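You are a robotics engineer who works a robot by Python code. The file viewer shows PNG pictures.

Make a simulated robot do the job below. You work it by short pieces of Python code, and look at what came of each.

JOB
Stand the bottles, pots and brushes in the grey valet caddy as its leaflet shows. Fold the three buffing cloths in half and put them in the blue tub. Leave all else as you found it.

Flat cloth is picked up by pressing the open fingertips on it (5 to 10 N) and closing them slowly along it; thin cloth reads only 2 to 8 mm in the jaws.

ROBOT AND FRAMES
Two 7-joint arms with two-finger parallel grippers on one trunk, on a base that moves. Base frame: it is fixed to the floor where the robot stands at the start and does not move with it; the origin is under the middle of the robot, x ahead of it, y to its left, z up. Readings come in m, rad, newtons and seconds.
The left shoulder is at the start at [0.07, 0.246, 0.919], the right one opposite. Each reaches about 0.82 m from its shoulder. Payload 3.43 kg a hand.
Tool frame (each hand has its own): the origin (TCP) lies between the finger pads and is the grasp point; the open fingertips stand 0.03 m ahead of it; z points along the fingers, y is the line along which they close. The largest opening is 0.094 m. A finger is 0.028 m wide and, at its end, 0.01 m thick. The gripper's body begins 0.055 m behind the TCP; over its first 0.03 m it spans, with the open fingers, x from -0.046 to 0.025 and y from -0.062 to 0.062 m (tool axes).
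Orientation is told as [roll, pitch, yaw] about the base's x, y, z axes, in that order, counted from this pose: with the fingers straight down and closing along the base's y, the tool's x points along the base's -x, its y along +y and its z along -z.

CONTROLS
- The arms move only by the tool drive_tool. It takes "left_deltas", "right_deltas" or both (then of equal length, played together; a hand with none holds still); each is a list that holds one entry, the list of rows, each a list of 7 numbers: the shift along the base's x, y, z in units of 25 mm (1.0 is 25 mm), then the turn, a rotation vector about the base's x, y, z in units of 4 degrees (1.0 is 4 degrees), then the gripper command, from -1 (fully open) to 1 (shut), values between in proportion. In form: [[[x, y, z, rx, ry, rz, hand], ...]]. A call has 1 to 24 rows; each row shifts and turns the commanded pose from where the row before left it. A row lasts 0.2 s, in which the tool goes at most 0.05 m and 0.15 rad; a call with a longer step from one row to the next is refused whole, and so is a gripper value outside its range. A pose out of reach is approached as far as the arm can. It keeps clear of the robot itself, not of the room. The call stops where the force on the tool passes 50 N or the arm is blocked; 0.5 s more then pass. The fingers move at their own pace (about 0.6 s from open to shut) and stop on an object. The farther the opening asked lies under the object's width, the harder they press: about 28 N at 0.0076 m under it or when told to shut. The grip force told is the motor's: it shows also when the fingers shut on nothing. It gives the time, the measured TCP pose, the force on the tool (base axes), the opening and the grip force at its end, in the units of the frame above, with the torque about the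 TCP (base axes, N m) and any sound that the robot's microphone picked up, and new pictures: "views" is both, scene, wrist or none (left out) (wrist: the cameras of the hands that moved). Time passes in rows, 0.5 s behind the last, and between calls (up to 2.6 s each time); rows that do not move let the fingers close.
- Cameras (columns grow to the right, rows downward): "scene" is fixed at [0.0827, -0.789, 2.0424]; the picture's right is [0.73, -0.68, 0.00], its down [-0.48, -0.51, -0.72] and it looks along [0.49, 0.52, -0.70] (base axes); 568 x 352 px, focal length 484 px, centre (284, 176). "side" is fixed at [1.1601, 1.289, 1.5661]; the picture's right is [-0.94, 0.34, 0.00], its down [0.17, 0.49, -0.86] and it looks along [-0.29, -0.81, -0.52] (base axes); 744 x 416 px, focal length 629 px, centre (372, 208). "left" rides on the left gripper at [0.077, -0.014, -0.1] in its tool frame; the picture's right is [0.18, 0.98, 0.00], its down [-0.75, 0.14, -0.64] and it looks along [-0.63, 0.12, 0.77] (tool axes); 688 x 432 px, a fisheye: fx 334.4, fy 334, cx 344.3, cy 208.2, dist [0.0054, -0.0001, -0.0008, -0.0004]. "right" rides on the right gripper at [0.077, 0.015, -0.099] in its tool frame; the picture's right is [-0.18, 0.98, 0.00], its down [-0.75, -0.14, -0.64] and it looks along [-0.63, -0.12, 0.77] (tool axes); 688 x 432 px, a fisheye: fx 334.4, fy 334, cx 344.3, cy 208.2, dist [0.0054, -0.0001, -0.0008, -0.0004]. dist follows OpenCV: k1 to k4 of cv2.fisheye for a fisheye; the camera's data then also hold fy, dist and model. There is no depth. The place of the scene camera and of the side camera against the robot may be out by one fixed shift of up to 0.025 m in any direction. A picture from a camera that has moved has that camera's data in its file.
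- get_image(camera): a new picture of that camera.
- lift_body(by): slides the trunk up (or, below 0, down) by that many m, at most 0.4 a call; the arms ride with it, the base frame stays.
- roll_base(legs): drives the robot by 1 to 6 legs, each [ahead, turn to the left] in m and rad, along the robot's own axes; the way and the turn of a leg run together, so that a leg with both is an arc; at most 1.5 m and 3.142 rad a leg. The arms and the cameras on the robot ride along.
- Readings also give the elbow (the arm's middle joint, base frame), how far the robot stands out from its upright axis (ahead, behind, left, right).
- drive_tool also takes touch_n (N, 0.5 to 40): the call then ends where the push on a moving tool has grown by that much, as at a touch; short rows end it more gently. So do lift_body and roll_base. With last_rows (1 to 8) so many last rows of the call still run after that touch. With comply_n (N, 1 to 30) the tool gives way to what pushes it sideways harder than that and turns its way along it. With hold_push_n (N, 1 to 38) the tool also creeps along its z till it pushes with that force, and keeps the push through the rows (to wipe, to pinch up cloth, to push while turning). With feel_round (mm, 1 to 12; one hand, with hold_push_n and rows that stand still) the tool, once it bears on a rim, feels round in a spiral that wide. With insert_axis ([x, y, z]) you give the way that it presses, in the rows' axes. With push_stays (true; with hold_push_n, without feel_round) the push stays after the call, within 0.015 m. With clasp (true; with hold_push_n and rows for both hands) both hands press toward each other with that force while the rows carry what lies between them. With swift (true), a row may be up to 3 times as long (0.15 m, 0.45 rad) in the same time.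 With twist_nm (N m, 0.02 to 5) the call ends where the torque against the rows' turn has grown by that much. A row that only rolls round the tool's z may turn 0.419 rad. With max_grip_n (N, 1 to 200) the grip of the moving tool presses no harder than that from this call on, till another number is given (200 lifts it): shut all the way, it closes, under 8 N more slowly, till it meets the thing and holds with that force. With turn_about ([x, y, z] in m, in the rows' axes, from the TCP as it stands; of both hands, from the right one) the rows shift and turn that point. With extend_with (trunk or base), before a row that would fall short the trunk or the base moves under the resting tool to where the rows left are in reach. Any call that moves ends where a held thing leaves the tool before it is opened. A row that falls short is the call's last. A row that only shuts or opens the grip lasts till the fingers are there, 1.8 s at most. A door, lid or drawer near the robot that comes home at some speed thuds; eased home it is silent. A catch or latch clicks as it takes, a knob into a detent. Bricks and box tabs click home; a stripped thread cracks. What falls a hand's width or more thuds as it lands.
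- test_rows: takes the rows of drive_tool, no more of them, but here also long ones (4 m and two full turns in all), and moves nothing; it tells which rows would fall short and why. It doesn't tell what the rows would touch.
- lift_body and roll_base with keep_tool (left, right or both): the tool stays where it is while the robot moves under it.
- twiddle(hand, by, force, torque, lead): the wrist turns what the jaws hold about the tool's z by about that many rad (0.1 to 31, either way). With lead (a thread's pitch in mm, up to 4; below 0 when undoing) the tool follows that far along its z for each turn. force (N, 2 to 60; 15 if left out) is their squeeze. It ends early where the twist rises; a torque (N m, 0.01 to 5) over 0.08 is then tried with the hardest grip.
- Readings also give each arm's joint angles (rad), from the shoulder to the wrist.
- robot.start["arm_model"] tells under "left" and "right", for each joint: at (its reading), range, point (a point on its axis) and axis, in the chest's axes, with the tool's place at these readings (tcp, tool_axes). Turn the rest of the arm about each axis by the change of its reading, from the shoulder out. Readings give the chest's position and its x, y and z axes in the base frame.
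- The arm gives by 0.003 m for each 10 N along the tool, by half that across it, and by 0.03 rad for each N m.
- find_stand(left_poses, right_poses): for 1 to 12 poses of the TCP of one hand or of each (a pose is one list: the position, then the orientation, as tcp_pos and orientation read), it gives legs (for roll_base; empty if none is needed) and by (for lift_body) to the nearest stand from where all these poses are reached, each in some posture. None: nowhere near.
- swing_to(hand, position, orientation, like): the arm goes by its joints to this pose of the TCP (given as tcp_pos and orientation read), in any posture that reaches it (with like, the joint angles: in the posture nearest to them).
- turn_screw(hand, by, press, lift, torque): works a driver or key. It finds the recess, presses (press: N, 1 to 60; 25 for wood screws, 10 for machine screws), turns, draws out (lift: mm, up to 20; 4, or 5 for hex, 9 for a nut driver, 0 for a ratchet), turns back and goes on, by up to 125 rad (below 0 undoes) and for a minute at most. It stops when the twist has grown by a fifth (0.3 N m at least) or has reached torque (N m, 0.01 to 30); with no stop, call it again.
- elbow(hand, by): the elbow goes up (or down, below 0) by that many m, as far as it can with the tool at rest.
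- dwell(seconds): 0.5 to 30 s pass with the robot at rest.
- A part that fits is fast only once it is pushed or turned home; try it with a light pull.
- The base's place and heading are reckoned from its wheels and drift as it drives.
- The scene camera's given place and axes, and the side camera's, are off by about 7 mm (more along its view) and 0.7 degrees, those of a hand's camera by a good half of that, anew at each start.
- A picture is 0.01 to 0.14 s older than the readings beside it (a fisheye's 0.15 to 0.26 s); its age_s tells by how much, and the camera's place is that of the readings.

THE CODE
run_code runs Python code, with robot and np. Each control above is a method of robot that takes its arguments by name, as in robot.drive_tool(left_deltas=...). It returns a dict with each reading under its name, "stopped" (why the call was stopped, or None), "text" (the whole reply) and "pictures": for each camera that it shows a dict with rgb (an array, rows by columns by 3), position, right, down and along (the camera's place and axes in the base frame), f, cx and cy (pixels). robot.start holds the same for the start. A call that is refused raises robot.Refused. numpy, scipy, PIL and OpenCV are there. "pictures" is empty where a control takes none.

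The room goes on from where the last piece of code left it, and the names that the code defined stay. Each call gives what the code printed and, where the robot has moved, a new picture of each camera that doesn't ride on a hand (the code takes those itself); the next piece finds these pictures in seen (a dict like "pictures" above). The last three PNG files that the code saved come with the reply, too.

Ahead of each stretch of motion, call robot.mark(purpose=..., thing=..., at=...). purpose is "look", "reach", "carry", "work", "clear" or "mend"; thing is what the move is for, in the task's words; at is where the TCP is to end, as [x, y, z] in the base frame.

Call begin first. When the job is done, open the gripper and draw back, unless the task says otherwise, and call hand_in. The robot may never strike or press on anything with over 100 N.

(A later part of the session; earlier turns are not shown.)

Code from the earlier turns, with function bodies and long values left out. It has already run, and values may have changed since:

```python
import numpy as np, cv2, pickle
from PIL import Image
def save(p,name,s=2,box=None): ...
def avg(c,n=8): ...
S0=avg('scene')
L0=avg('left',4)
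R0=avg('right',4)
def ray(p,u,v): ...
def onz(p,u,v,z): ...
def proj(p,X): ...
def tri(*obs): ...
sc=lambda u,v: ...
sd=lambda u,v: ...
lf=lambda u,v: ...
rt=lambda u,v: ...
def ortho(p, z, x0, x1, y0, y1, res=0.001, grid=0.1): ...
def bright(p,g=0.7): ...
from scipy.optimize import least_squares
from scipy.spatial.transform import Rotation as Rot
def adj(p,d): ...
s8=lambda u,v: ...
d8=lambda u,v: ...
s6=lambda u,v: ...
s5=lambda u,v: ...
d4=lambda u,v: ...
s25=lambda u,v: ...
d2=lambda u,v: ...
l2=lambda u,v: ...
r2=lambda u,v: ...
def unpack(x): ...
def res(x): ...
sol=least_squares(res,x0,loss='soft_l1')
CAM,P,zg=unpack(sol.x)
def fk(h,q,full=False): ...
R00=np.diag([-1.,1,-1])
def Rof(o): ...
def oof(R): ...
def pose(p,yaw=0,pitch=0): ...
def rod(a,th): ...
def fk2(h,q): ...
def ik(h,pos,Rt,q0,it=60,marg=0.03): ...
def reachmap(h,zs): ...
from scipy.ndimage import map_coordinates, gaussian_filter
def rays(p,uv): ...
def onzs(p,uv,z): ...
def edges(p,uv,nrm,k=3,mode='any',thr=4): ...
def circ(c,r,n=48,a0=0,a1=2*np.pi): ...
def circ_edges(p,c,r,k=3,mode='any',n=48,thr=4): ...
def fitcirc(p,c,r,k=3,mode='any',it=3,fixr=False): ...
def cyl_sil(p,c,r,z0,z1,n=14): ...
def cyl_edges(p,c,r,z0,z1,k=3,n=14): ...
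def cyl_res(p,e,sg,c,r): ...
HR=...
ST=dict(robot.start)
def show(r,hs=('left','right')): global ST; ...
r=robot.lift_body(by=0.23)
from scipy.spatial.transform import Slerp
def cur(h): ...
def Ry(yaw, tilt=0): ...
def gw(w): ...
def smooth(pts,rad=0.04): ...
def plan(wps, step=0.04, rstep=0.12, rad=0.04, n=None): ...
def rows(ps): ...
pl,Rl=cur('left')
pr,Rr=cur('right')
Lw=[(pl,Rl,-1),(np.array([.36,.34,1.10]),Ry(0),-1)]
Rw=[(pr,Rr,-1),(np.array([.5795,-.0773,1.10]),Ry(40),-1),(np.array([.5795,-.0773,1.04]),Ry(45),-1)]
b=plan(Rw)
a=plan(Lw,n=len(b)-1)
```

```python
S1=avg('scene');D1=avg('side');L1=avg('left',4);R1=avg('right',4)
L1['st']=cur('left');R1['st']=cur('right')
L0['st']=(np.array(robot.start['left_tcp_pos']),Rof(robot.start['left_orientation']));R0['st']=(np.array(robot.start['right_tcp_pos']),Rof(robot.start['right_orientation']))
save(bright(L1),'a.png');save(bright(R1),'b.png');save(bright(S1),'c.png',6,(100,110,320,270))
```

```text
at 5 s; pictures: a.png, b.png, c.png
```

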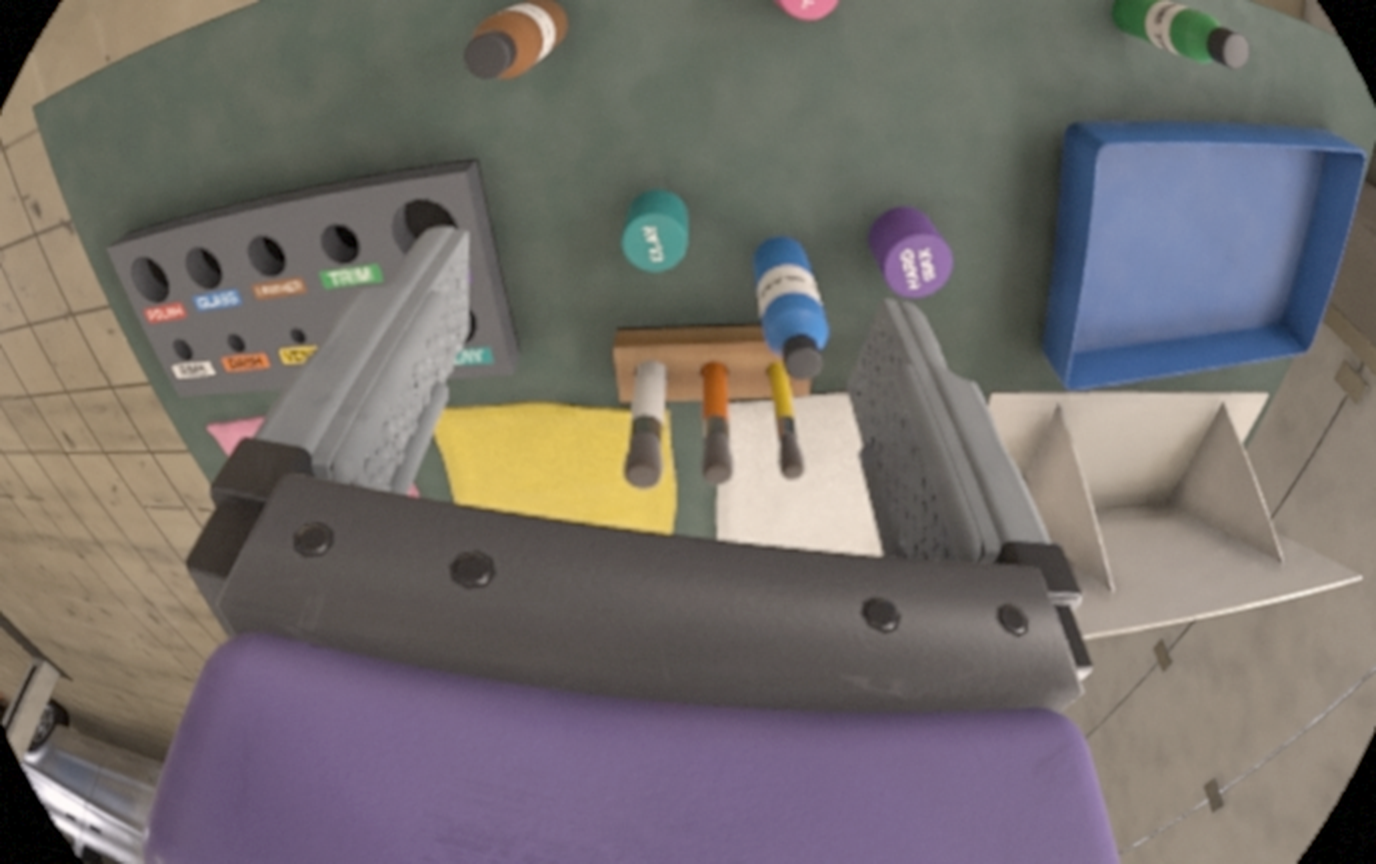

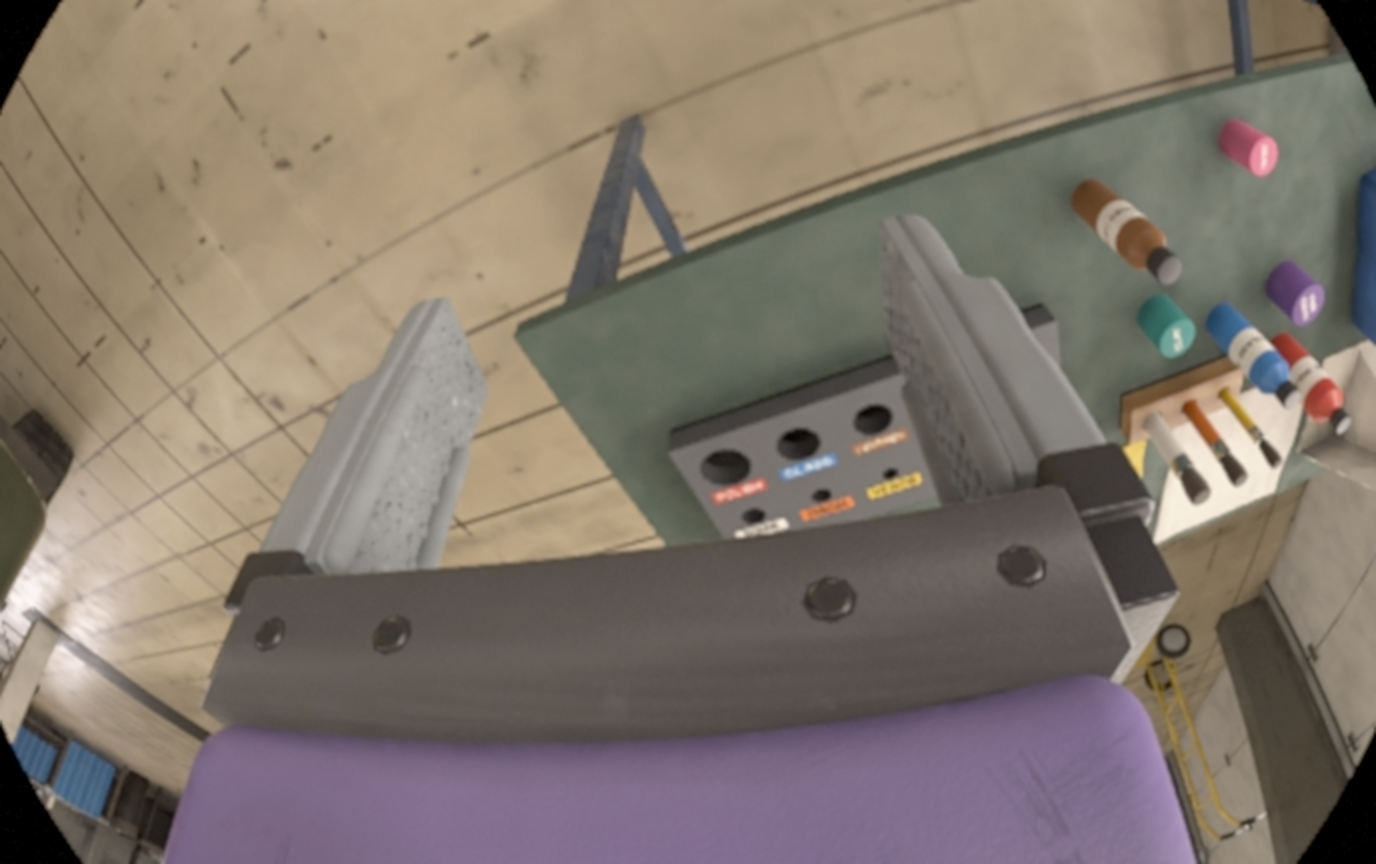

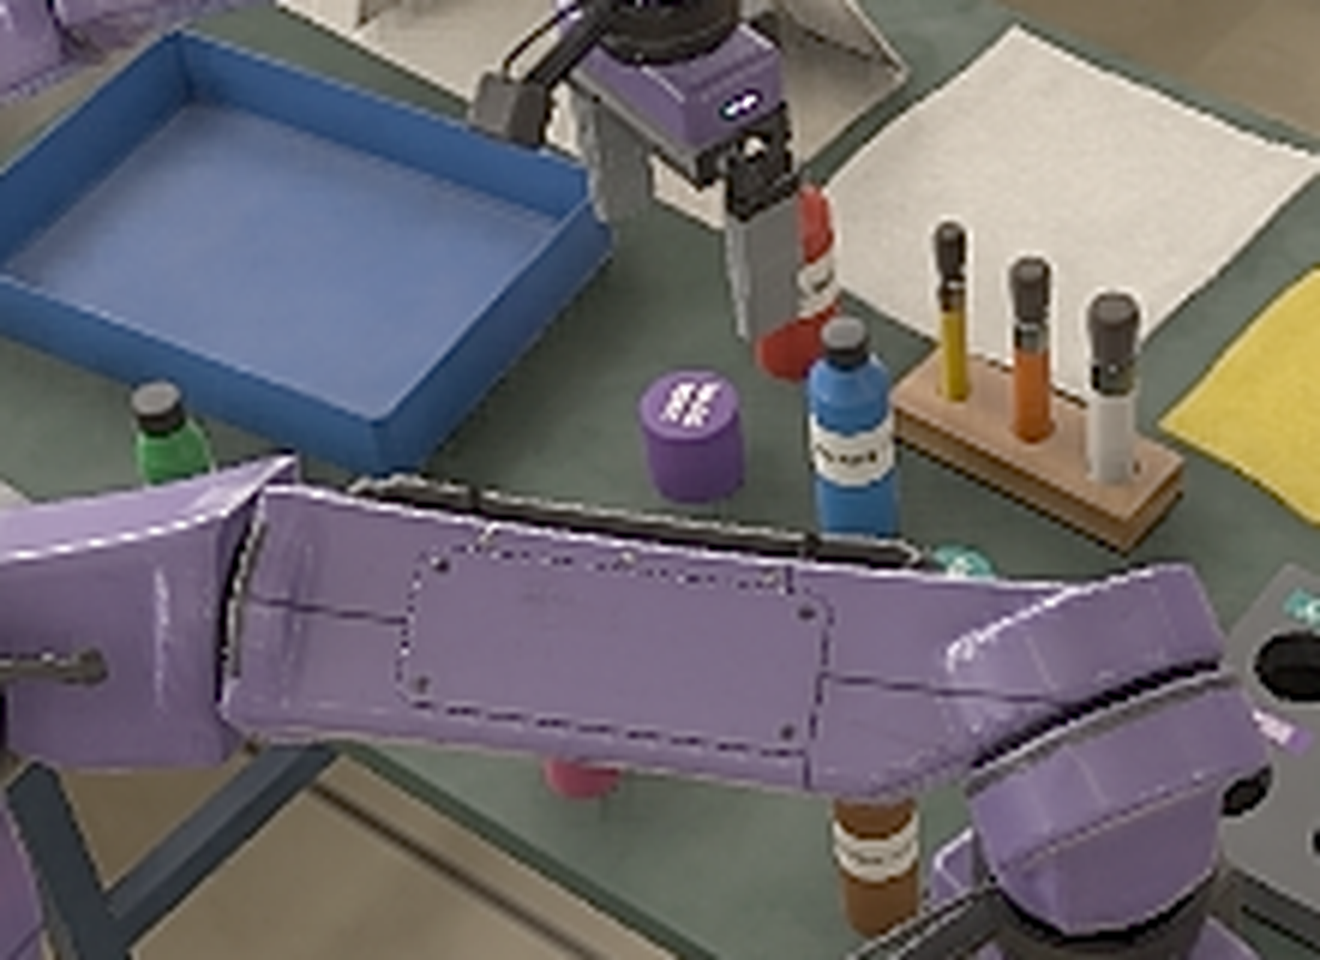

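```python
GR={'left':-1,'right':-1}
def go(h,wps,step=0.04,rstep=0.12,rad=0.04,n=None,test=False,quiet=False,**kw):
    p,R=cur(h)
    ps=plan([(p,R,GR[h])]+[(np.array(w[0],float),w[1],w[2]) for w in wps],step,rstep,rad,n)
    rw=rows(ps)
    if test: return robot.test_rows(**{h+'_deltas':[rw]})['text']
    for i in range(0,len(rw),24):
        r=robot.drive_tool(**{h+'_deltas':[rw[i:i+24]]},**kw)
        if r['stopped']: break
    GR[h]=wps[-1][2];show(r,(h,))
    ex=[l for l in r['text'].split('\n') if not l.startswith(('left_','right_','time_s','trunk tr','robot x','stands out','chest '))]
    if ex: print('  TEXT',ex)
    return r
def snap(h,n=4):
    p=avg(h,n);p['st']=cur(h);p['hand']=h;return p
pl,Rl=cur('left');pr,Rr=cur('right')
Lw=[(pl,Rl,-1),(np.array([.36,.34,1.10]),Ry(0),-1)]
Rw=[(pr,Rr,-1),(np.array([.5795,-.0773,1.10]),Ry(40),-1),(np.array([.5795,-.0773,1.03]),Ry(45),-1)]
b=plan(Rw);a=plan(Lw,n=len(b)-1)
robot.mark(purpose='reach',thing='brown LEATHER bottle',at=[0.58,-0.077,0.935])
r=robot.drive_tool(left_deltas=[rows(a)],right_deltas=[rows(b)]);show(r);print(r['text'][-500:])
R2=snap('right');L2=snap('left');S2=avg('scene');D2=avg('side')
save(bright(R2),'a.png');save(bright(L2),'b.png')
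```

```text
stopped: None t 8.1 base [0.0022, 0.0, -0.001] chest z 1.1888 []
  left [0.3598, 0.3395, 1.1009] [-0.1 -0.2  0. ] F [-0.1, 0.2, -0.4] w 0.094 0.1 q [2.649, 1.553, 0.827, 2.267, -0.511, -2.281, 1.564] el [0.1, 0.535, 1.203]
  right [0.5795, -0.0769, 1.0318] [-0.2 -0.1 45. ] F [0.2, -0.5, 0.1] w 0.094 0.1 q [2.34, -0.209, 0.253, 1.276, 0.29, -1.223, -0.099] el [0.292, -0.179, 1.364]
0.094
right_finger_force: 0.1
right_joint angles: [2.34, -0.209, 0.253, 1.276, 0.29, -1.223, -0.099]
right_elbow: [0.292, -0.179, 1.364]
left joints allow a turn about the tool's z of: [4.538, -1.396]
right joints allow a turn about the tool's z of: [0.524, -4.189]
trunk travel left (down, up): [-0.769, 0.071]
robot x, y, heading: [0.0022, 0.0, -0.001]
stands out: [0.64, 0.27, 0.6, 0.31]
chest position: [0.0001, -0.0, 1.1888]
chest axes: [[1.0, 0.0, -0.0001], [0.0, 1.0, 0.0], [0.0001, 0.0, 1.0]]
at 8 s; pictures: scene, side, a.png, b.png
```

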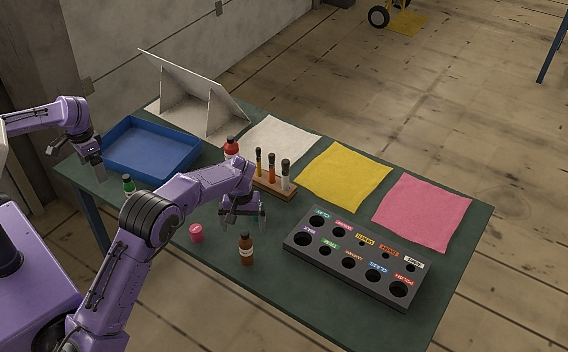

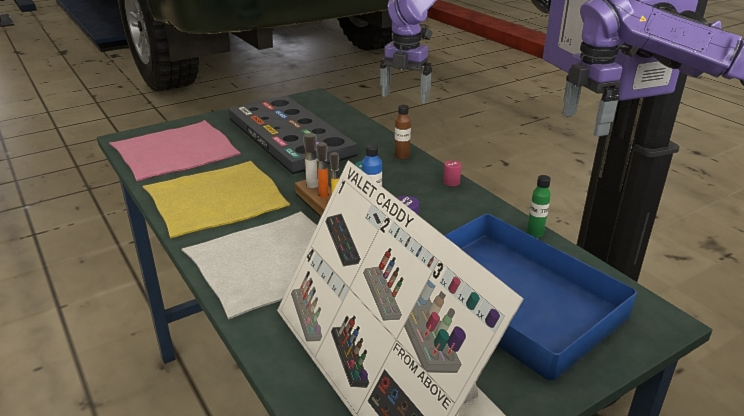

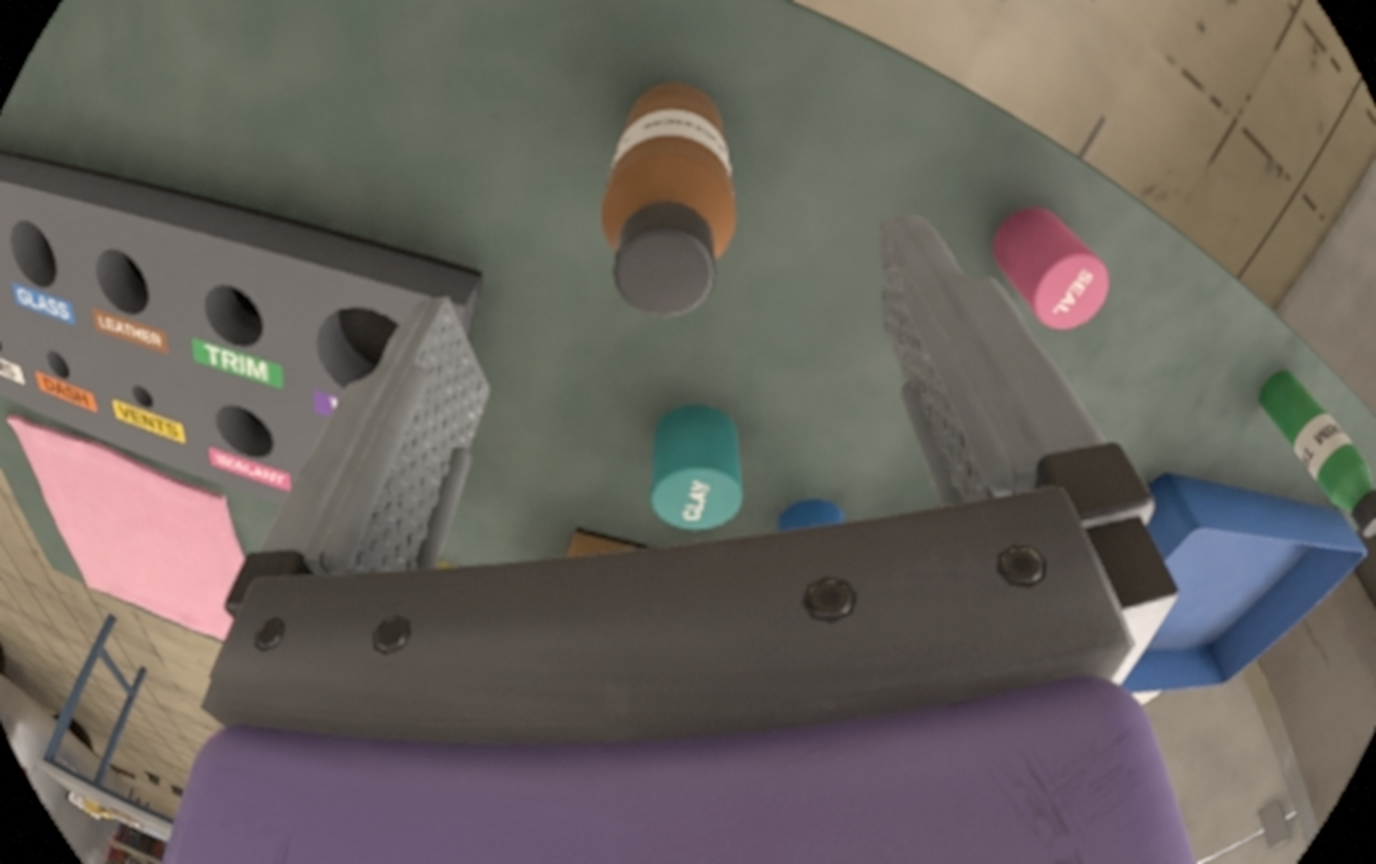

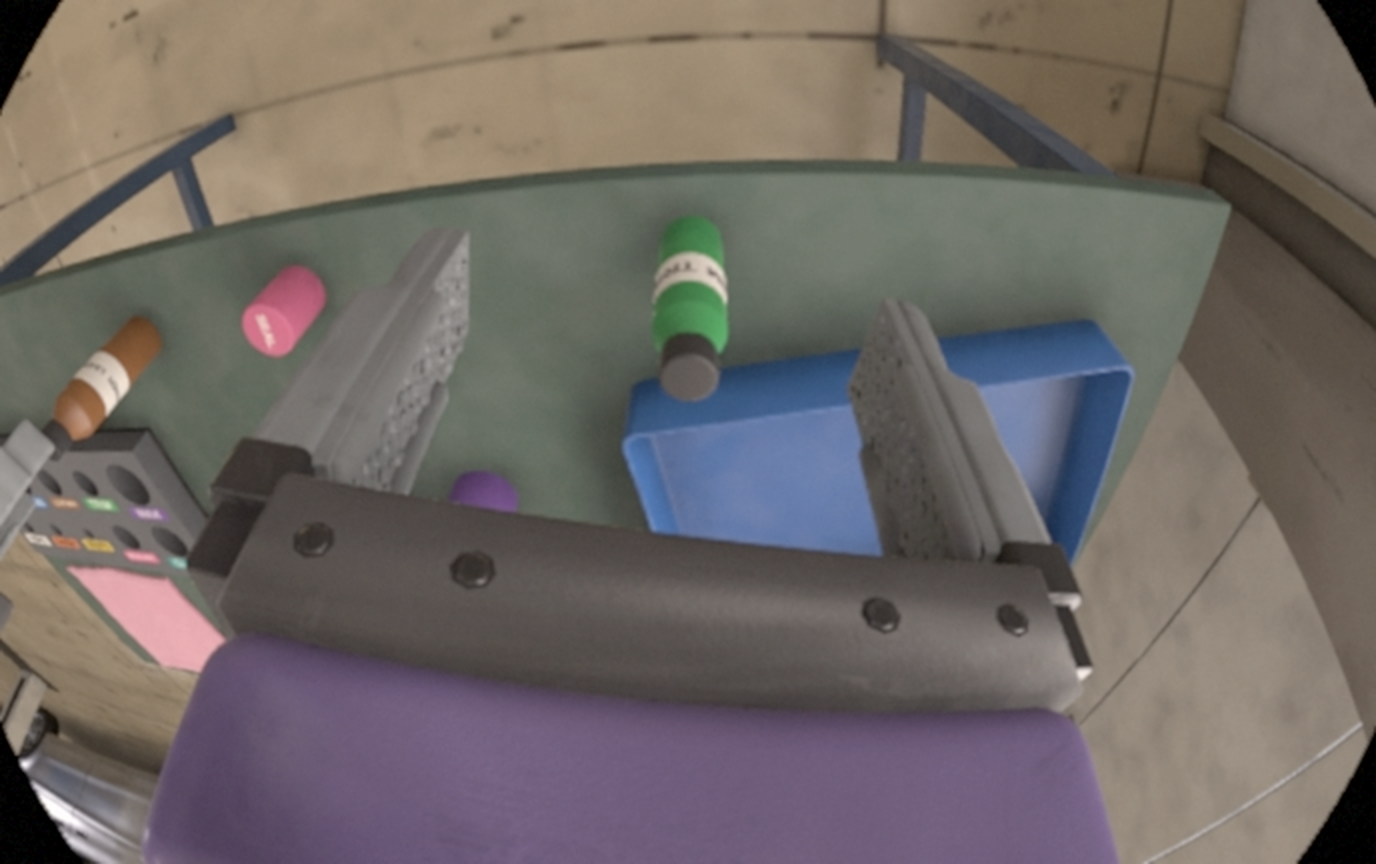

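```python
L0['hand']=L1['hand']='left';R0['hand']=R1['hand']='right'
HG={'hwax':(0,2),'htrim':(0,1),'hleather':(0,0),'hglass':(0,-1),'hpolish':(0,-2),'hclay':(1,2),'hseal':(1,1),'hvents':(1,0),'hdash':(1,-1),'hrims':(1,-2)}
ITEMS=['trim','leather','glass','polish','seal','clay','wax','rims','dash','vents']
PAR={};PRI={}
def addp(k,v,s): PAR[k]=np.array(v,float);PRI[k]=(np.array(v,float),np.array(s,float)*np.ones(len(v)))
for h in ['left','right']: addp('m'+h,np.zeros(6),[.003]*3+[.005]*3)
for k,c in (('S',0),('D',1)):
    addp('m'+k,np.zeros(6),[.012]*3+[.009]*3);d=sol.x[6*c:6*c+6].copy();d[:3]+=sol.x[24:27];PAR['m'+k]=d
addp('caddy',[.7805,-.3049,.8695,np.radians(13.3)],[.02,.02,.02,.05]);addp('grid',[.085,.08],[.0002,.0001])
for n in HG: addp(n,[HR[n]],.002)
RAD=dict(trim=.017,leather=.019,glass=.021,polish=.025,seal=.019,clay=.023,wax=.027,rims=.012,dash=.0095,vents=.007)
TOP=dict(trim=.968,leather=.9774,glass=.985,polish=.993,seal=.8874,clay=.8874,wax=.8874,rims=.99,dash=.99,vents=.99)
P['polish']=tri((CAM['S'],160+351/5,110+136/5),(adj(R1,sol.x[18:24]),1343/2,425/2))[0];print(P['polish'])
P['trim']=tri((CAM['S'],756/6,110+397/6),(CAM['D'],200+1376/4,70+430/4),(adj(L2,sol.x[12:18]),690/2,374/2))[0];print(P['trim'])
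P['glass']=tri((CAM['S'],160+404/5,110+274/5),(CAM['D'],215+1256/8,80+535/8),(adj(L1,sol.x[12:18]),805/2,362/2))[0];print(P['glass'])
for n in ['polish','trim','glass']: TOP[n]=P[n][2]
for n in ITEMS: addp(n,[P[n][0],P[n][1],TOP[n],RAD[n]],[.02,.02,.01,.001])
addp('cap',[.012],.001);addp('ztab',[.834],.005)
addp('stand0',np.zeros(3),1e-6)
VIEWS={}
def addview(name,p,kind,stand='stand0',w=0.094,gone=(),placed=(),held=None,skip=()):
    VIEWS[name]=dict(p=p,kind=kind,stand=stand,w=w,gone=set(gone),placed=set(placed),held=held,skip=set(skip))
    if kind in('left','right'): addp('v'+name,np.zeros(6),[.0004]*3+[.0012]*3)
def Rz(a): return np.array([[np.cos(a),-np.sin(a),0],[np.sin(a),np.cos(a),0],[0,0,1]])
PIV={'stand0':np.zeros(3)}
def toW(X,stand,A=None):   # told frame -> map frame
    s=(A or PAR)[stand];return (np.array(X)-PIV[stand])@Rz(s[2]).T+PIV[stand]+[s[0],s[1],s[3] if len(s)>3 else 0]
def toT(X,stand,A=None):
    s=(A or PAR)[stand];return (np.array(X)-PIV[stand]-[s[0],s[1],s[3] if len(s)>3 else 0])@Rz(s[2])+PIV[stand]
def mounted(p,A=None):
    A=A or PAR;m=A['m'+p['hand']];Rt=p['st'][1];return adj(p,np.r_[Rt@m[:3],Rt@m[3:]])
def vcam(name,A=None):
    A=A or PAR;v=VIEWS[name];p=v['p']
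    if v['kind'] in 'SD': return adj(p,A['m'+v['kind']])
    q=adj(mounted(p,A),A['v'+name]);R=Rz(A[v['stand']][2]);q['position']=toW(q['position'],v['stand'],A)
    for k in ['right','down','along']: q[k]=R@q[k]
    return q
def hole(n,A=None):
    A=A or PAR;c=A['caddy'];i,j=HG[n];return c[:3]+Rz(c[3])@np.array([i*A['grid'][0],j*A['grid'][1],0])
def prim(n,t,A):
    if t=='hole': return hole(n,A),A[n][0]
    a=A[n]
    if t=='top': return a[:3],(A['cap'][0] if n in ITEMS[:4] else a[3])
    if t=='side': return a[:3],a[3]
    if t=='base': return np.r_[a[:2],A['ztab'][0]],a[3]
BODY={'left':np.array([(0,432),(0,330),(70,330),(90,285),(100,235),(150,232),(345,256),(545,275),(555,340),(570,432)]),
      'right':np.array([(60,432),(95,345),(110,280),(345,264),(535,238),(580,240),(595,300),(575,345),(610,432)])}
def gmask(p,w):
    m=np.zeros(p['rgb'].shape[:2],np.uint8);cv2.fillPoly(m,[BODY[p['hand']].astype(np.int32)],1)
    t,R=p['st'];q=mounted(p)
    for sg in (1,-1):
        X=np.array([[x,sg*(w/2+y),z] for x in(-.015,.015) for z,ys in((.031,(0,.01)),(0.0,(0,.017)),(-.055,(0,.022))) for y in ys])
        cv2.fillConvexPoly(m,cv2.convexHull(proj(q,t+X@R.T).astype(np.int32)),1)
    return cv2.dilate(m,np.ones((7,7),np.uint8))
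def occl(cam,X,v,own):
    o=cam['position'];bad=np.zeros(len(X),bool);cyl=[]
    for n in ITEMS:
        if n==own or n in v['gone']: continue
        c=hole('h'+n) if n in v['placed'] else PAR[n]
        cyl.append((c[:2],PAR[n][3]+.003,.83,PAR[n][2]+.008))
    if v['held'] is not None:
        t=toW(v['p']['st'][0],v['stand']);cyl.append((t[:2],v['held'][0]+.004,t[2]-v['held'][1]-.003,t[2]+.05))
    S_=np.linspace(0,1,200)[None,:,None];Q=o+(X[:,None,:]-o)*S_
    for c,r,z0_,z1_ in cyl: bad|=((np.hypot(Q[...,0]-c[0],Q[...,1]-c[1])<r)&(Q[...,2]>z0_)&(Q[...,2]<z1_)).any(1)
    return bad
def detect(name,k=3):
    v=VIEWS[name];cam=vcam(name);ob=[]
    m=gmask(v['p'],v['w']) if v['kind'] in('left','right') else v.get('mask',np.zeros(cam['rgb'].shape[:2],np.uint8))
    H_,W_=m.shape
    def vis(X,uv,own):
        ok=(uv[:,0]>4)&(uv[:,0]<W_-4)&(uv[:,1]>4)&(uv[:,1]<H_-4)
        if v['kind'] in('left','right'): ok&=np.hypot(uv[:,0]-344,uv[:,1]-208)<360
        ok[ok]&=m[uv[ok,1].astype(int),uv[ok,0].astype(int)]==0
        return ok&~occl(cam,X,v,own)
    L=[(n,'hole') for n in HG if n[1:] not in v['placed']]
    for n in ITEMS:
        if n in v['gone'] or n in v['placed']: continue
        L+=[(n,'side')]+([(n,'top'),(n,'base')] if n in ITEMS[:7] else [])
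    for n,t in L:
        if n in v['skip']: continue
        c,r=prim(n,t,PAR)
        if t=='side':
            z0_,z1_=(.84,c[2]-.045) if n in ITEMS[:4] else ((.84,c[2]-.005) if n in ITEMS[:7] else (.87,.928))
            for uv,nr,sg in cyl_sil(cam,c,r,z0_,z1_,12):
                X=np.c_[np.tile(c[:2],(12,1)),np.linspace(z0_,z1_,12)];ok=vis(X,uv,n)
                if ok.sum()<4: continue
                e,o2,b=edges(cam,uv[ok],nr[ok],k,'any',5)
                if o2.sum()>2: ob.append((n,t,sg,e[o2]))
        else:
            X=circ(c,r,36);uv=proj(cam,X);tt=np.roll(uv,-1,0)-np.roll(uv,1,0);nr=np.c_[tt[:,1],-tt[:,0]];nr/=np.linalg.norm(nr,axis=1)[:,None]
            nr*=np.sign(((uv-uv.mean(0))*nr).sum(1))[:,None];ok=vis(X,uv,n)
            d=cam['position'][:2]-c[:2];cs=((X[:,:2]-c[:2])@d)/r/np.linalg.norm(d)
            if t=='base': ok&=cs>0.35
            if t=='top' and n in ITEMS[:4]: ok&=cs<0.0
            if ok.sum()<6: continue
            e,o2,b=edges(cam,uv[ok],nr[ok],k,'up' if t=='hole' else 'any',5)
            if o2.sum()>4: ob.append((n,t,0,e[o2]))
    v['ob']=ob
def vres(name,A):
    v=VIEWS[name];cam=vcam(name,A);out=[]
    for n,t,sg,e in v['ob']:
        c,r=prim(n,t,A);o=cam['position']
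        if t=='side':
            dist=np.linalg.norm(np.r_[c[:2],(c[2]+.83)/2]-o);rr=cyl_res(cam,e,sg,c,r)/dist*cam['f']
        else:
            X=onzs(cam,e,c[2]);d=X[:,:2]-c[:2];L=np.linalg.norm(d,axis=1);w=c-o;dist=np.linalg.norm(w);hn=w[:2]/np.linalg.norm(w[:2]);se=abs(w[2])/dist
            cs=(d@hn)/L;rr=(L-r)/dist*cam['f']/np.sqrt(1-cs**2+cs**2/se**2)
        out.append(rr)
    return out
def BA(views=None,free=None,sig=0.8):
    views=views or list(VIEWS);free=free or list(PAR)
    free=[k for k in free if not(k[0]=='v' and k[1:] in VIEWS and k[1:] not in views)]
    sz=np.cumsum([0]+[len(PAR[k]) for k in free])
    def up(x):
        A=dict(PAR);A.update({k:x[sz[i]:sz[i+1]] for i,k in enumerate(free)});return A
    def rv(n,A):
        r=vres(n,A);return np.concatenate(r)/sig if r else np.zeros(0)
    x=np.concatenate([PAR[k] for k in free]);mu=np.concatenate([PRI[k][0] for k in free]);sg=np.concatenate([PRI[k][1] for k in free])
    for it in range(5):
        Hs=np.diag(1/sg**2);g=(x-mu)/sg**2;A=up(x)
        for n in views:
            v=VIEWS[n];r0=rv(n,A)
            if not len(r0): continue
            dep={'m'+v['kind'],'v'+n,v['stand'],'caddy','grid','cap','ztab'}|{o[0] for o in v['ob']}
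            idx=[j for i,k in enumerate(free) if k in dep for j in range(sz[i],sz[i+1])]
            J=np.zeros((len(r0),len(idx)))
            for a,j in enumerate(idx):
                y=x.copy();y[j]+=1e-5;J[:,a]=(rv(n,up(y))-r0)/1e-5
            w=1/(1+(r0*sig/0.6)**2)
            Hs[np.ix_(idx,idx)]+=J.T@(J*w[:,None]);g[idx]+=J.T@(w*r0)
        x=x-np.linalg.solve(Hs,g)
    PAR.update({k:v_.copy() for k,v_ in up(x).items()});sd=np.sqrt(np.diag(np.linalg.inv(Hs)))
    print({n:round(float(np.median(np.abs(rv(n,PAR)*sig))),2) for n in views if VIEWS[n]['ob']})
    return {k:sd[sz[i]:sz[i+1]] for i,k in enumerate(free)}
def overlay(name,fn,s=2,box=None):
    v=VIEWS[name];cam=vcam(name);im=cv2.resize(bright(cam),None,fx=s,fy=s,interpolation=cv2.INTER_CUBIC)
    for (n,t,sg,e),r in zip(v['ob'],vres(name,PAR)):
        for q,rr in zip(e,r): cv2.circle(im,(int(q[0]*s),int(q[1]*s)),1,(0,255,0) if abs(rr)<.7 else (255,0,0),-1)
    if box: im=im[int(box[1]*s):int(box[3]*s),int(box[0]*s):int(box[2]*s)]
    Image.fromarray(im).save(fn)
for h,c in (('left',2),('right',3)):
    d=sol.x[6*c:6*c+6];PAR['m'+h]=np.r_[R00.T@d[:3],R00.T@d[3:]]
addview('S0',S0,'S',skip=['trim','wax','polish']);addview('S2',S2,'S',skip=['glass','clay','wax','polish','seal','trim']);addview('S1',S1,'S',skip=['clay','polish','seal','trim','leather','glass','hwax','htrim','hclay'])
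addview('D1',D1,'D',skip=['polish','wax','clay','glass','vents'])
for n,p in dict(L0=L0,L1=L1,L2=L2,R0=R0,R1=R1,R2=R2).items(): addview(n,p,p['hand'])
import time;t0=time.time()
for k in (5,3,2):
    for n in VIEWS: detect(n,k if VIEWS[n]['kind'] not in 'SD' else min(k,2))
    SD=BA()
print(time.time()-t0)
for k in PAR:
    if k[0]!='v' or k=='vents': print(k,PAR[k],SD[k])
overlay('R2','a.png');overlay('L1','b.png');overlay('R1','c.png')
```

```text
[0.8005 0.2658 0.9864]
[0.4496 0.3565 0.9691]
[0.7406 0.1359 0.9842]
{'S0': 0.13, 'S2': 0.12, 'S1': 0.12, 'D1': 0.15, 'L0': 0.16, 'L1': 0.19, 'L2': 0.3, 'R0': 0.3, 'R1': 0.36, 'R2': 1.35}
{'S0': 0.14, 'S2': 0.11, 'S1': 0.12, 'D1': 0.15, 'L0': 0.14, 'L1': 0.16, 'L2': 0.17, 'R0': 0.2, 'R1': 0.24, 'R2': 0.53}
{'S0': 0.13, 'S2': 0.11, 'S1': 0.13, 'D1': 0.14, 'L0': 0.13, 'L1': 0.14, 'L2': 0.17, 'R0': 0.19, 'R1': 0.18, 'R2': 0.35}
30.785048961639404
mleft [ 0.0035  0.0049 -0.0007  0.0052 -0.0064  0.0066] [0.0012 0.0011 0.0017 0.001  0.0013 0.0016]
mright [-0.0026  0.0044  0.0063 -0.0015 -0.0053  0.0059] [0.0013 0.0011 0.0018 0.0013 0.0016 0.0018]
mS [-0.0064  0.0015  0.0232 -0.0105  0.0096  0.0058] [0.0035 0.0028 0.0031 0.0019 0.0024 0.0018]
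mD [-0.004   0.0065  0.0159  0.003  -0.0008  0.001 ] [0.0036 0.0024 0.0035 0.0015 0.0023 0.0019]
caddy [ 0.7831 -0.3059  0.8739  0.2336] [0.0013 0.0014 0.0018 0.0017]
grid [0.0852 0.0801] [0.0001 0.0001]
hwax [0.0285] [0.0002]
htrim [0.0185] [0.0002]
hleather [0.0203] [0.0001]
hglass [0.0224] [0.0002]
hpolish [0.0265] [0.0002]
hclay [0.0246] [0.0003]
hseal [0.0205] [0.0002]
hvents [0.0087] [0.0002]
hdash [0.0109] [0.0002]
hrims [0.0137] [0.0002]
trim [0.4505 0.3592 0.9732 0.0176] [0.0013 0.0012 0.0018 0.0001]
leather [ 0.5811 -0.0768  0.9782  0.02  ] [0.0012 0.0011 0.0017 0.0001]
glass [0.7428 0.1376 0.9884 0.0223] [0.0013 0.0014 0.0018 0.0002]
polish [0.8035 0.2699 0.9883 0.0251] [0.0019 0.0023 0.0021 0.0006]
seal [0.5213 0.0977 0.8894 0.0198] [0.0011 0.0011 0.0017 0.0001]
clay [0.7224 0.0322 0.8896 0.0237] [0.0012 0.0013 0.0018 0.0001]
wax [0.698  0.2322 0.8937 0.0274] [0.0013 0.0013 0.0018 0.0002]
rims [0.857  0.0482 0.9893 0.0129] [0.0013 0.0015 0.01   0.0002]
dash [0.8446 0.1018 0.9895 0.0099] [0.0014 0.0015 0.01   0.0002]
vents [0.8325 0.1549 0.9897 0.0068] [0.0015 0.0016 0.01   0.0002]
cap [0.0124] [0.0002]
ztab [0.8398] [0.0017]
stand0 [ 0. -0. -0.] [0. 0. 0.]
at 8 s; pictures: a.png, b.png, c.png
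```

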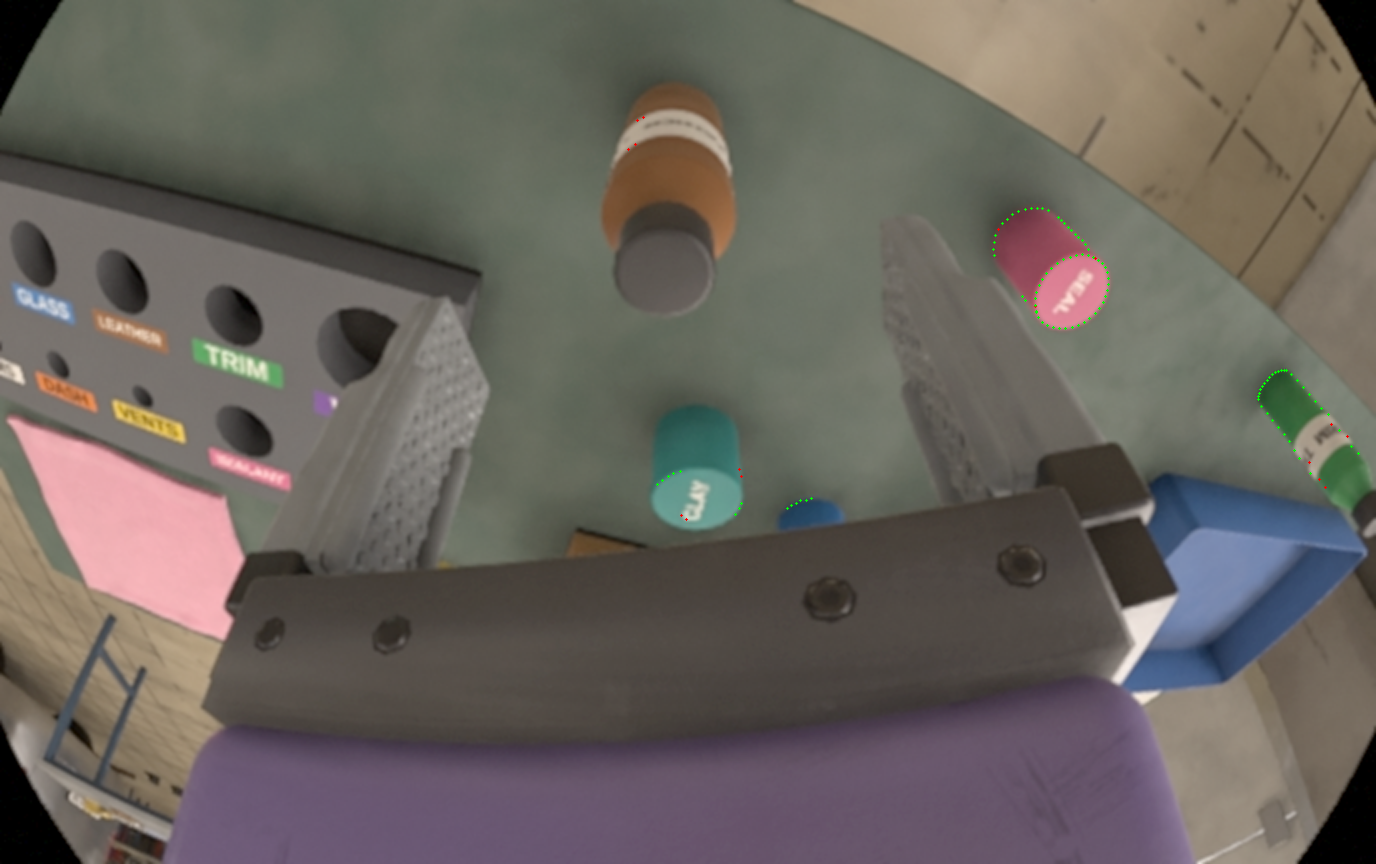

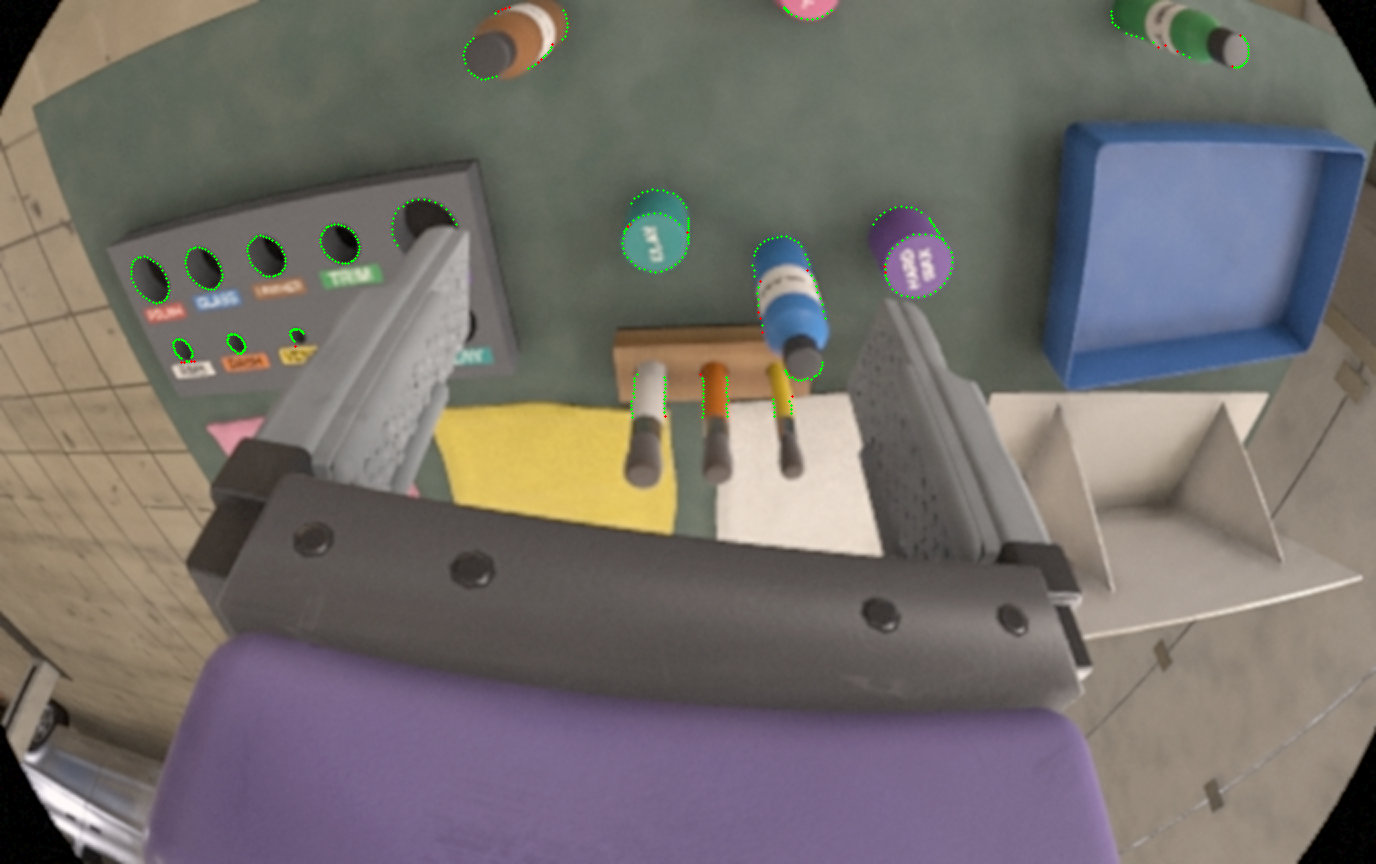

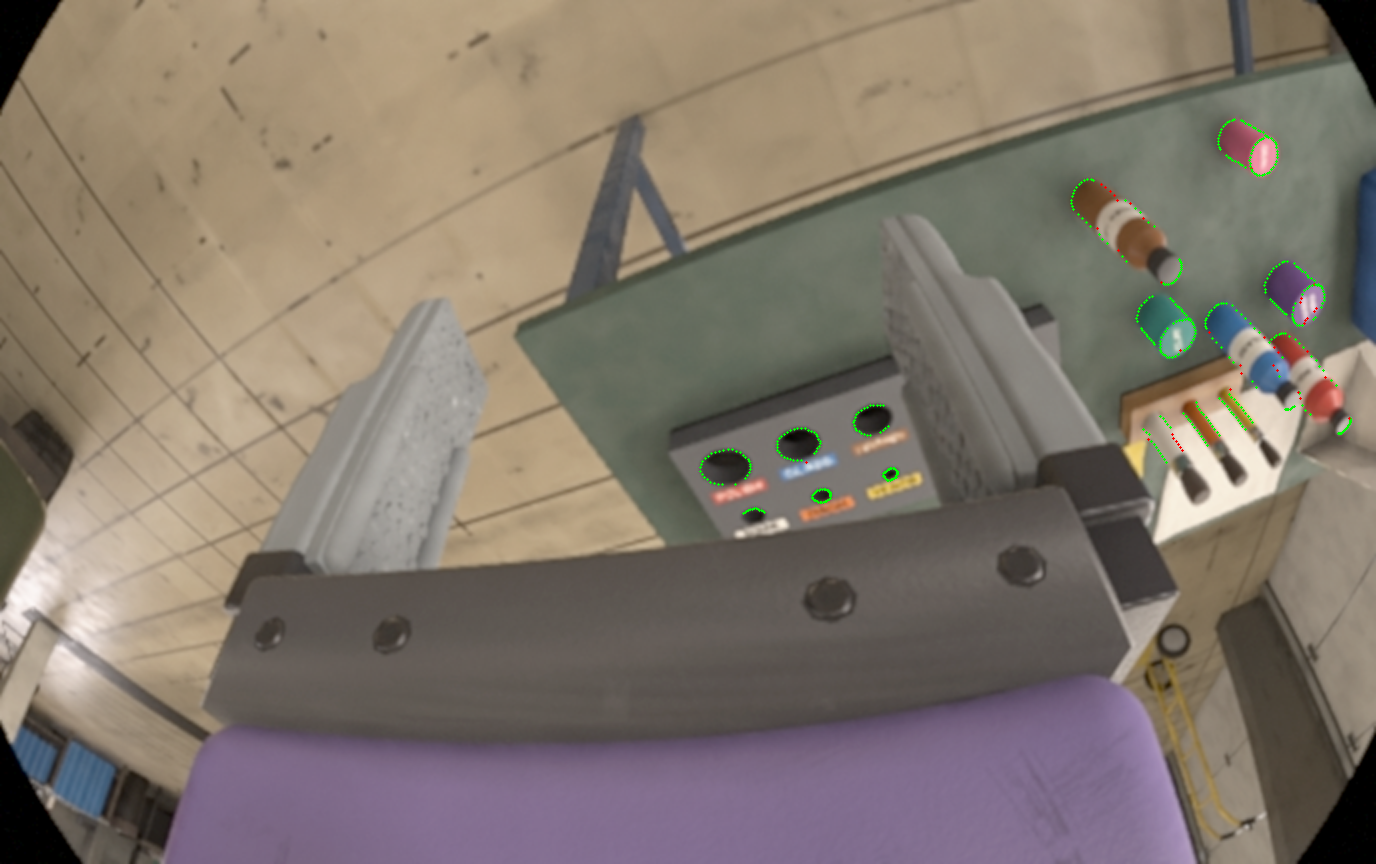

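```python
def model(name,fn,s=2,box=None,extra=()):
    v=VIEWS[name];cam=vcam(name);im=cv2.resize(bright(cam),None,fx=s,fy=s,interpolation=cv2.INTER_CUBIC)
    L=[prim(n,'hole',PAR) for n in HG]+[prim(n,t,PAR) for n in ITEMS if n not in v['gone']|v['placed'] for t in('top','base')]+list(extra)
    for c,r in L:
        for q in proj(cam,circ(c,r,40)): cv2.circle(im,(int(q[0]*s),int(q[1]*s)),1,(0,255,0),-1)
    if v['kind'] in('left','right'):
        cs,_=cv2.findContours(cv2.resize(gmask(v['p'],v['w']),None,fx=s,fy=s),0,1);cv2.drawContours(im,cs,-1,(255,255,0),1)
    if box: im=im[int(box[1]*s):int(box[3]*s),int(box[0]*s):int(box[2]*s)]
    Image.fromarray(im).save(fn)
model('R2','a.png')
r=robot.get_image(camera='right');print(r.keys(),r['text']);print({k:v for k,v in R2.items() if k!='rgb'})
for p in (R0,R1,R2,L0,L1,L2):
    t,R=p['st'];print(R.T@(p['position']-t),R.T@p['along'],R.T@p['right'])
```

```text
dict_keys(['stopped', 'text', 'taken', 'pictures']) taken
{'position': array([ 0.5136, -0.1211,  1.1316]), 'right': array([-0.5662,  0.8242, -0.0032]), 'down': array([0.6296, 0.4349, 0.6439]), 'along': array([ 0.5321,  0.3625, -0.7651]), 'f': 334.4, 'cx': 344.3, 'cy': 208.2, 'fy': 334.0, 'dist': array([ 0.0054, -0.0001, -0.0008, -0.0004]), 'model': 'fisheye', 'age_s': 0.246, 'st': (array([ 0.5795, -0.0769,  1.0318]), array([[-0.7074, -0.7068,  0.0042],
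       [-0.7068,  0.7074, -0.0014],
       [-0.002 , -0.004 , -1.    ]])), 'hand': 'right'}
[ 0.0779  0.0145 -0.0999] [-0.6315 -0.1187  0.7662] [-0.1834  0.983   0.0012]
[ 0.078   0.0144 -0.0999] [-0.6314 -0.1173  0.7666] [-0.183   0.9831 -0.0004]
[ 0.0777  0.0149 -0.1   ] [-0.6311 -0.1166  0.7668] [-0.182   0.9832 -0.0004]
[ 0.0766 -0.0143 -0.1004] [-0.6305  0.1188  0.767 ] [ 0.1846  0.9828 -0.0004]
[ 0.0767 -0.0145 -0.1004] [-0.6305  0.1198  0.7669] [ 0.1861  0.9825 -0.0004]
[ 0.0768 -0.0143 -0.1002] [-0.6309  0.1181  0.7668] [0.1842 0.9829 0.0001]
at 8 s; pictures: a.png
```

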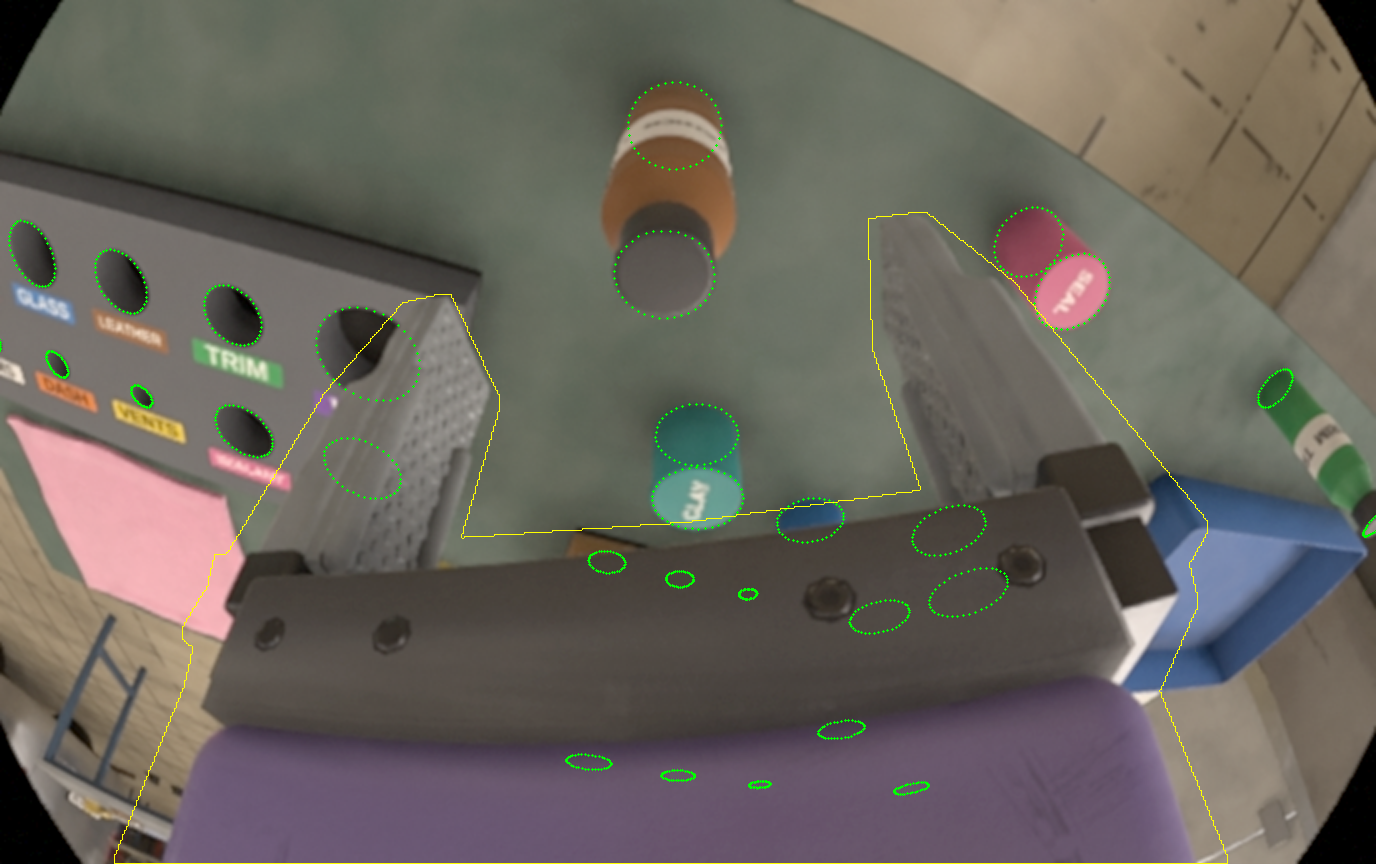

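```python
cam=vcam('R2');c,r=prim('htrim','hole',PAR)
X=circ(c,r,12);uv=proj(cam,X);tt=np.roll(uv,-1,0)-np.roll(uv,1,0);nr=np.c_[tt[:,1],-tt[:,0]];nr/=np.linalg.norm(nr,axis=1)[:,None];nr*=np.sign(((uv-uv.mean(0))*nr).sum(1))[:,None]
e,ok,b=edges(cam,uv,nr,3,'up',5);print(ok,b,((e-uv)*nr).sum(1),occl(cam,X,VIEWS['R2'],'htrim'))
print([(o[0],o[1],len(o[3])) for o in VIEWS['R2']['ob']])
detect('R2',3);print([(o[0],o[1],len(o[3])) for o in VIEWS['R2']['ob']])
```

```text
[ True  True  True  True  True  True  True  True  True  True  True  True] [20.3943 22.8846 25.7323 30.3531 31.9219 32.1316 29.3019 17.6517 15.0283
 13.4354 15.3831 19.187 ] [ 0.0968  0.4008  0.6419  0.7712  0.2634  0.0104 -0.2135  0.212  -0.4001
 -0.3895 -0.4198 -0.07  ] [False False False False False False False False False False False False]
[('trim', 'side', 12), ('trim', 'side', 12), ('trim', 'base', 14), ('leather', 'side', 4), ('glass', 'base', 6), ('seal', 'side', 11), ('seal', 'side', 4), ('seal', 'top', 36), ('seal', 'base', 14), ('clay', 'top', 12)]
[('hwax', 'hole', 16), ('htrim', 'hole', 35), ('hleather', 'hole', 36), ('hglass', 'hole', 36), ('hseal', 'hole', 35), ('hvents', 'hole', 34), ('hdash', 'hole', 36), ('trim', 'side', 12), ('trim', 'side', 12), ('trim', 'base', 14), ('leather', 'side', 11), ('leather', 'side', 11), ('leather', 'top', 16), ('leather', 'base', 8), ('glass', 'base', 8), ('seal', 'side', 12), ('seal', 'top', 31), ('seal', 'base', 14), ('clay', 'side', 12), ('clay', 'side', 11), ('clay', 'top', 26), ('clay', 'base', 9)]
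at 8 s; pictures: none, as the robot has not moved
```

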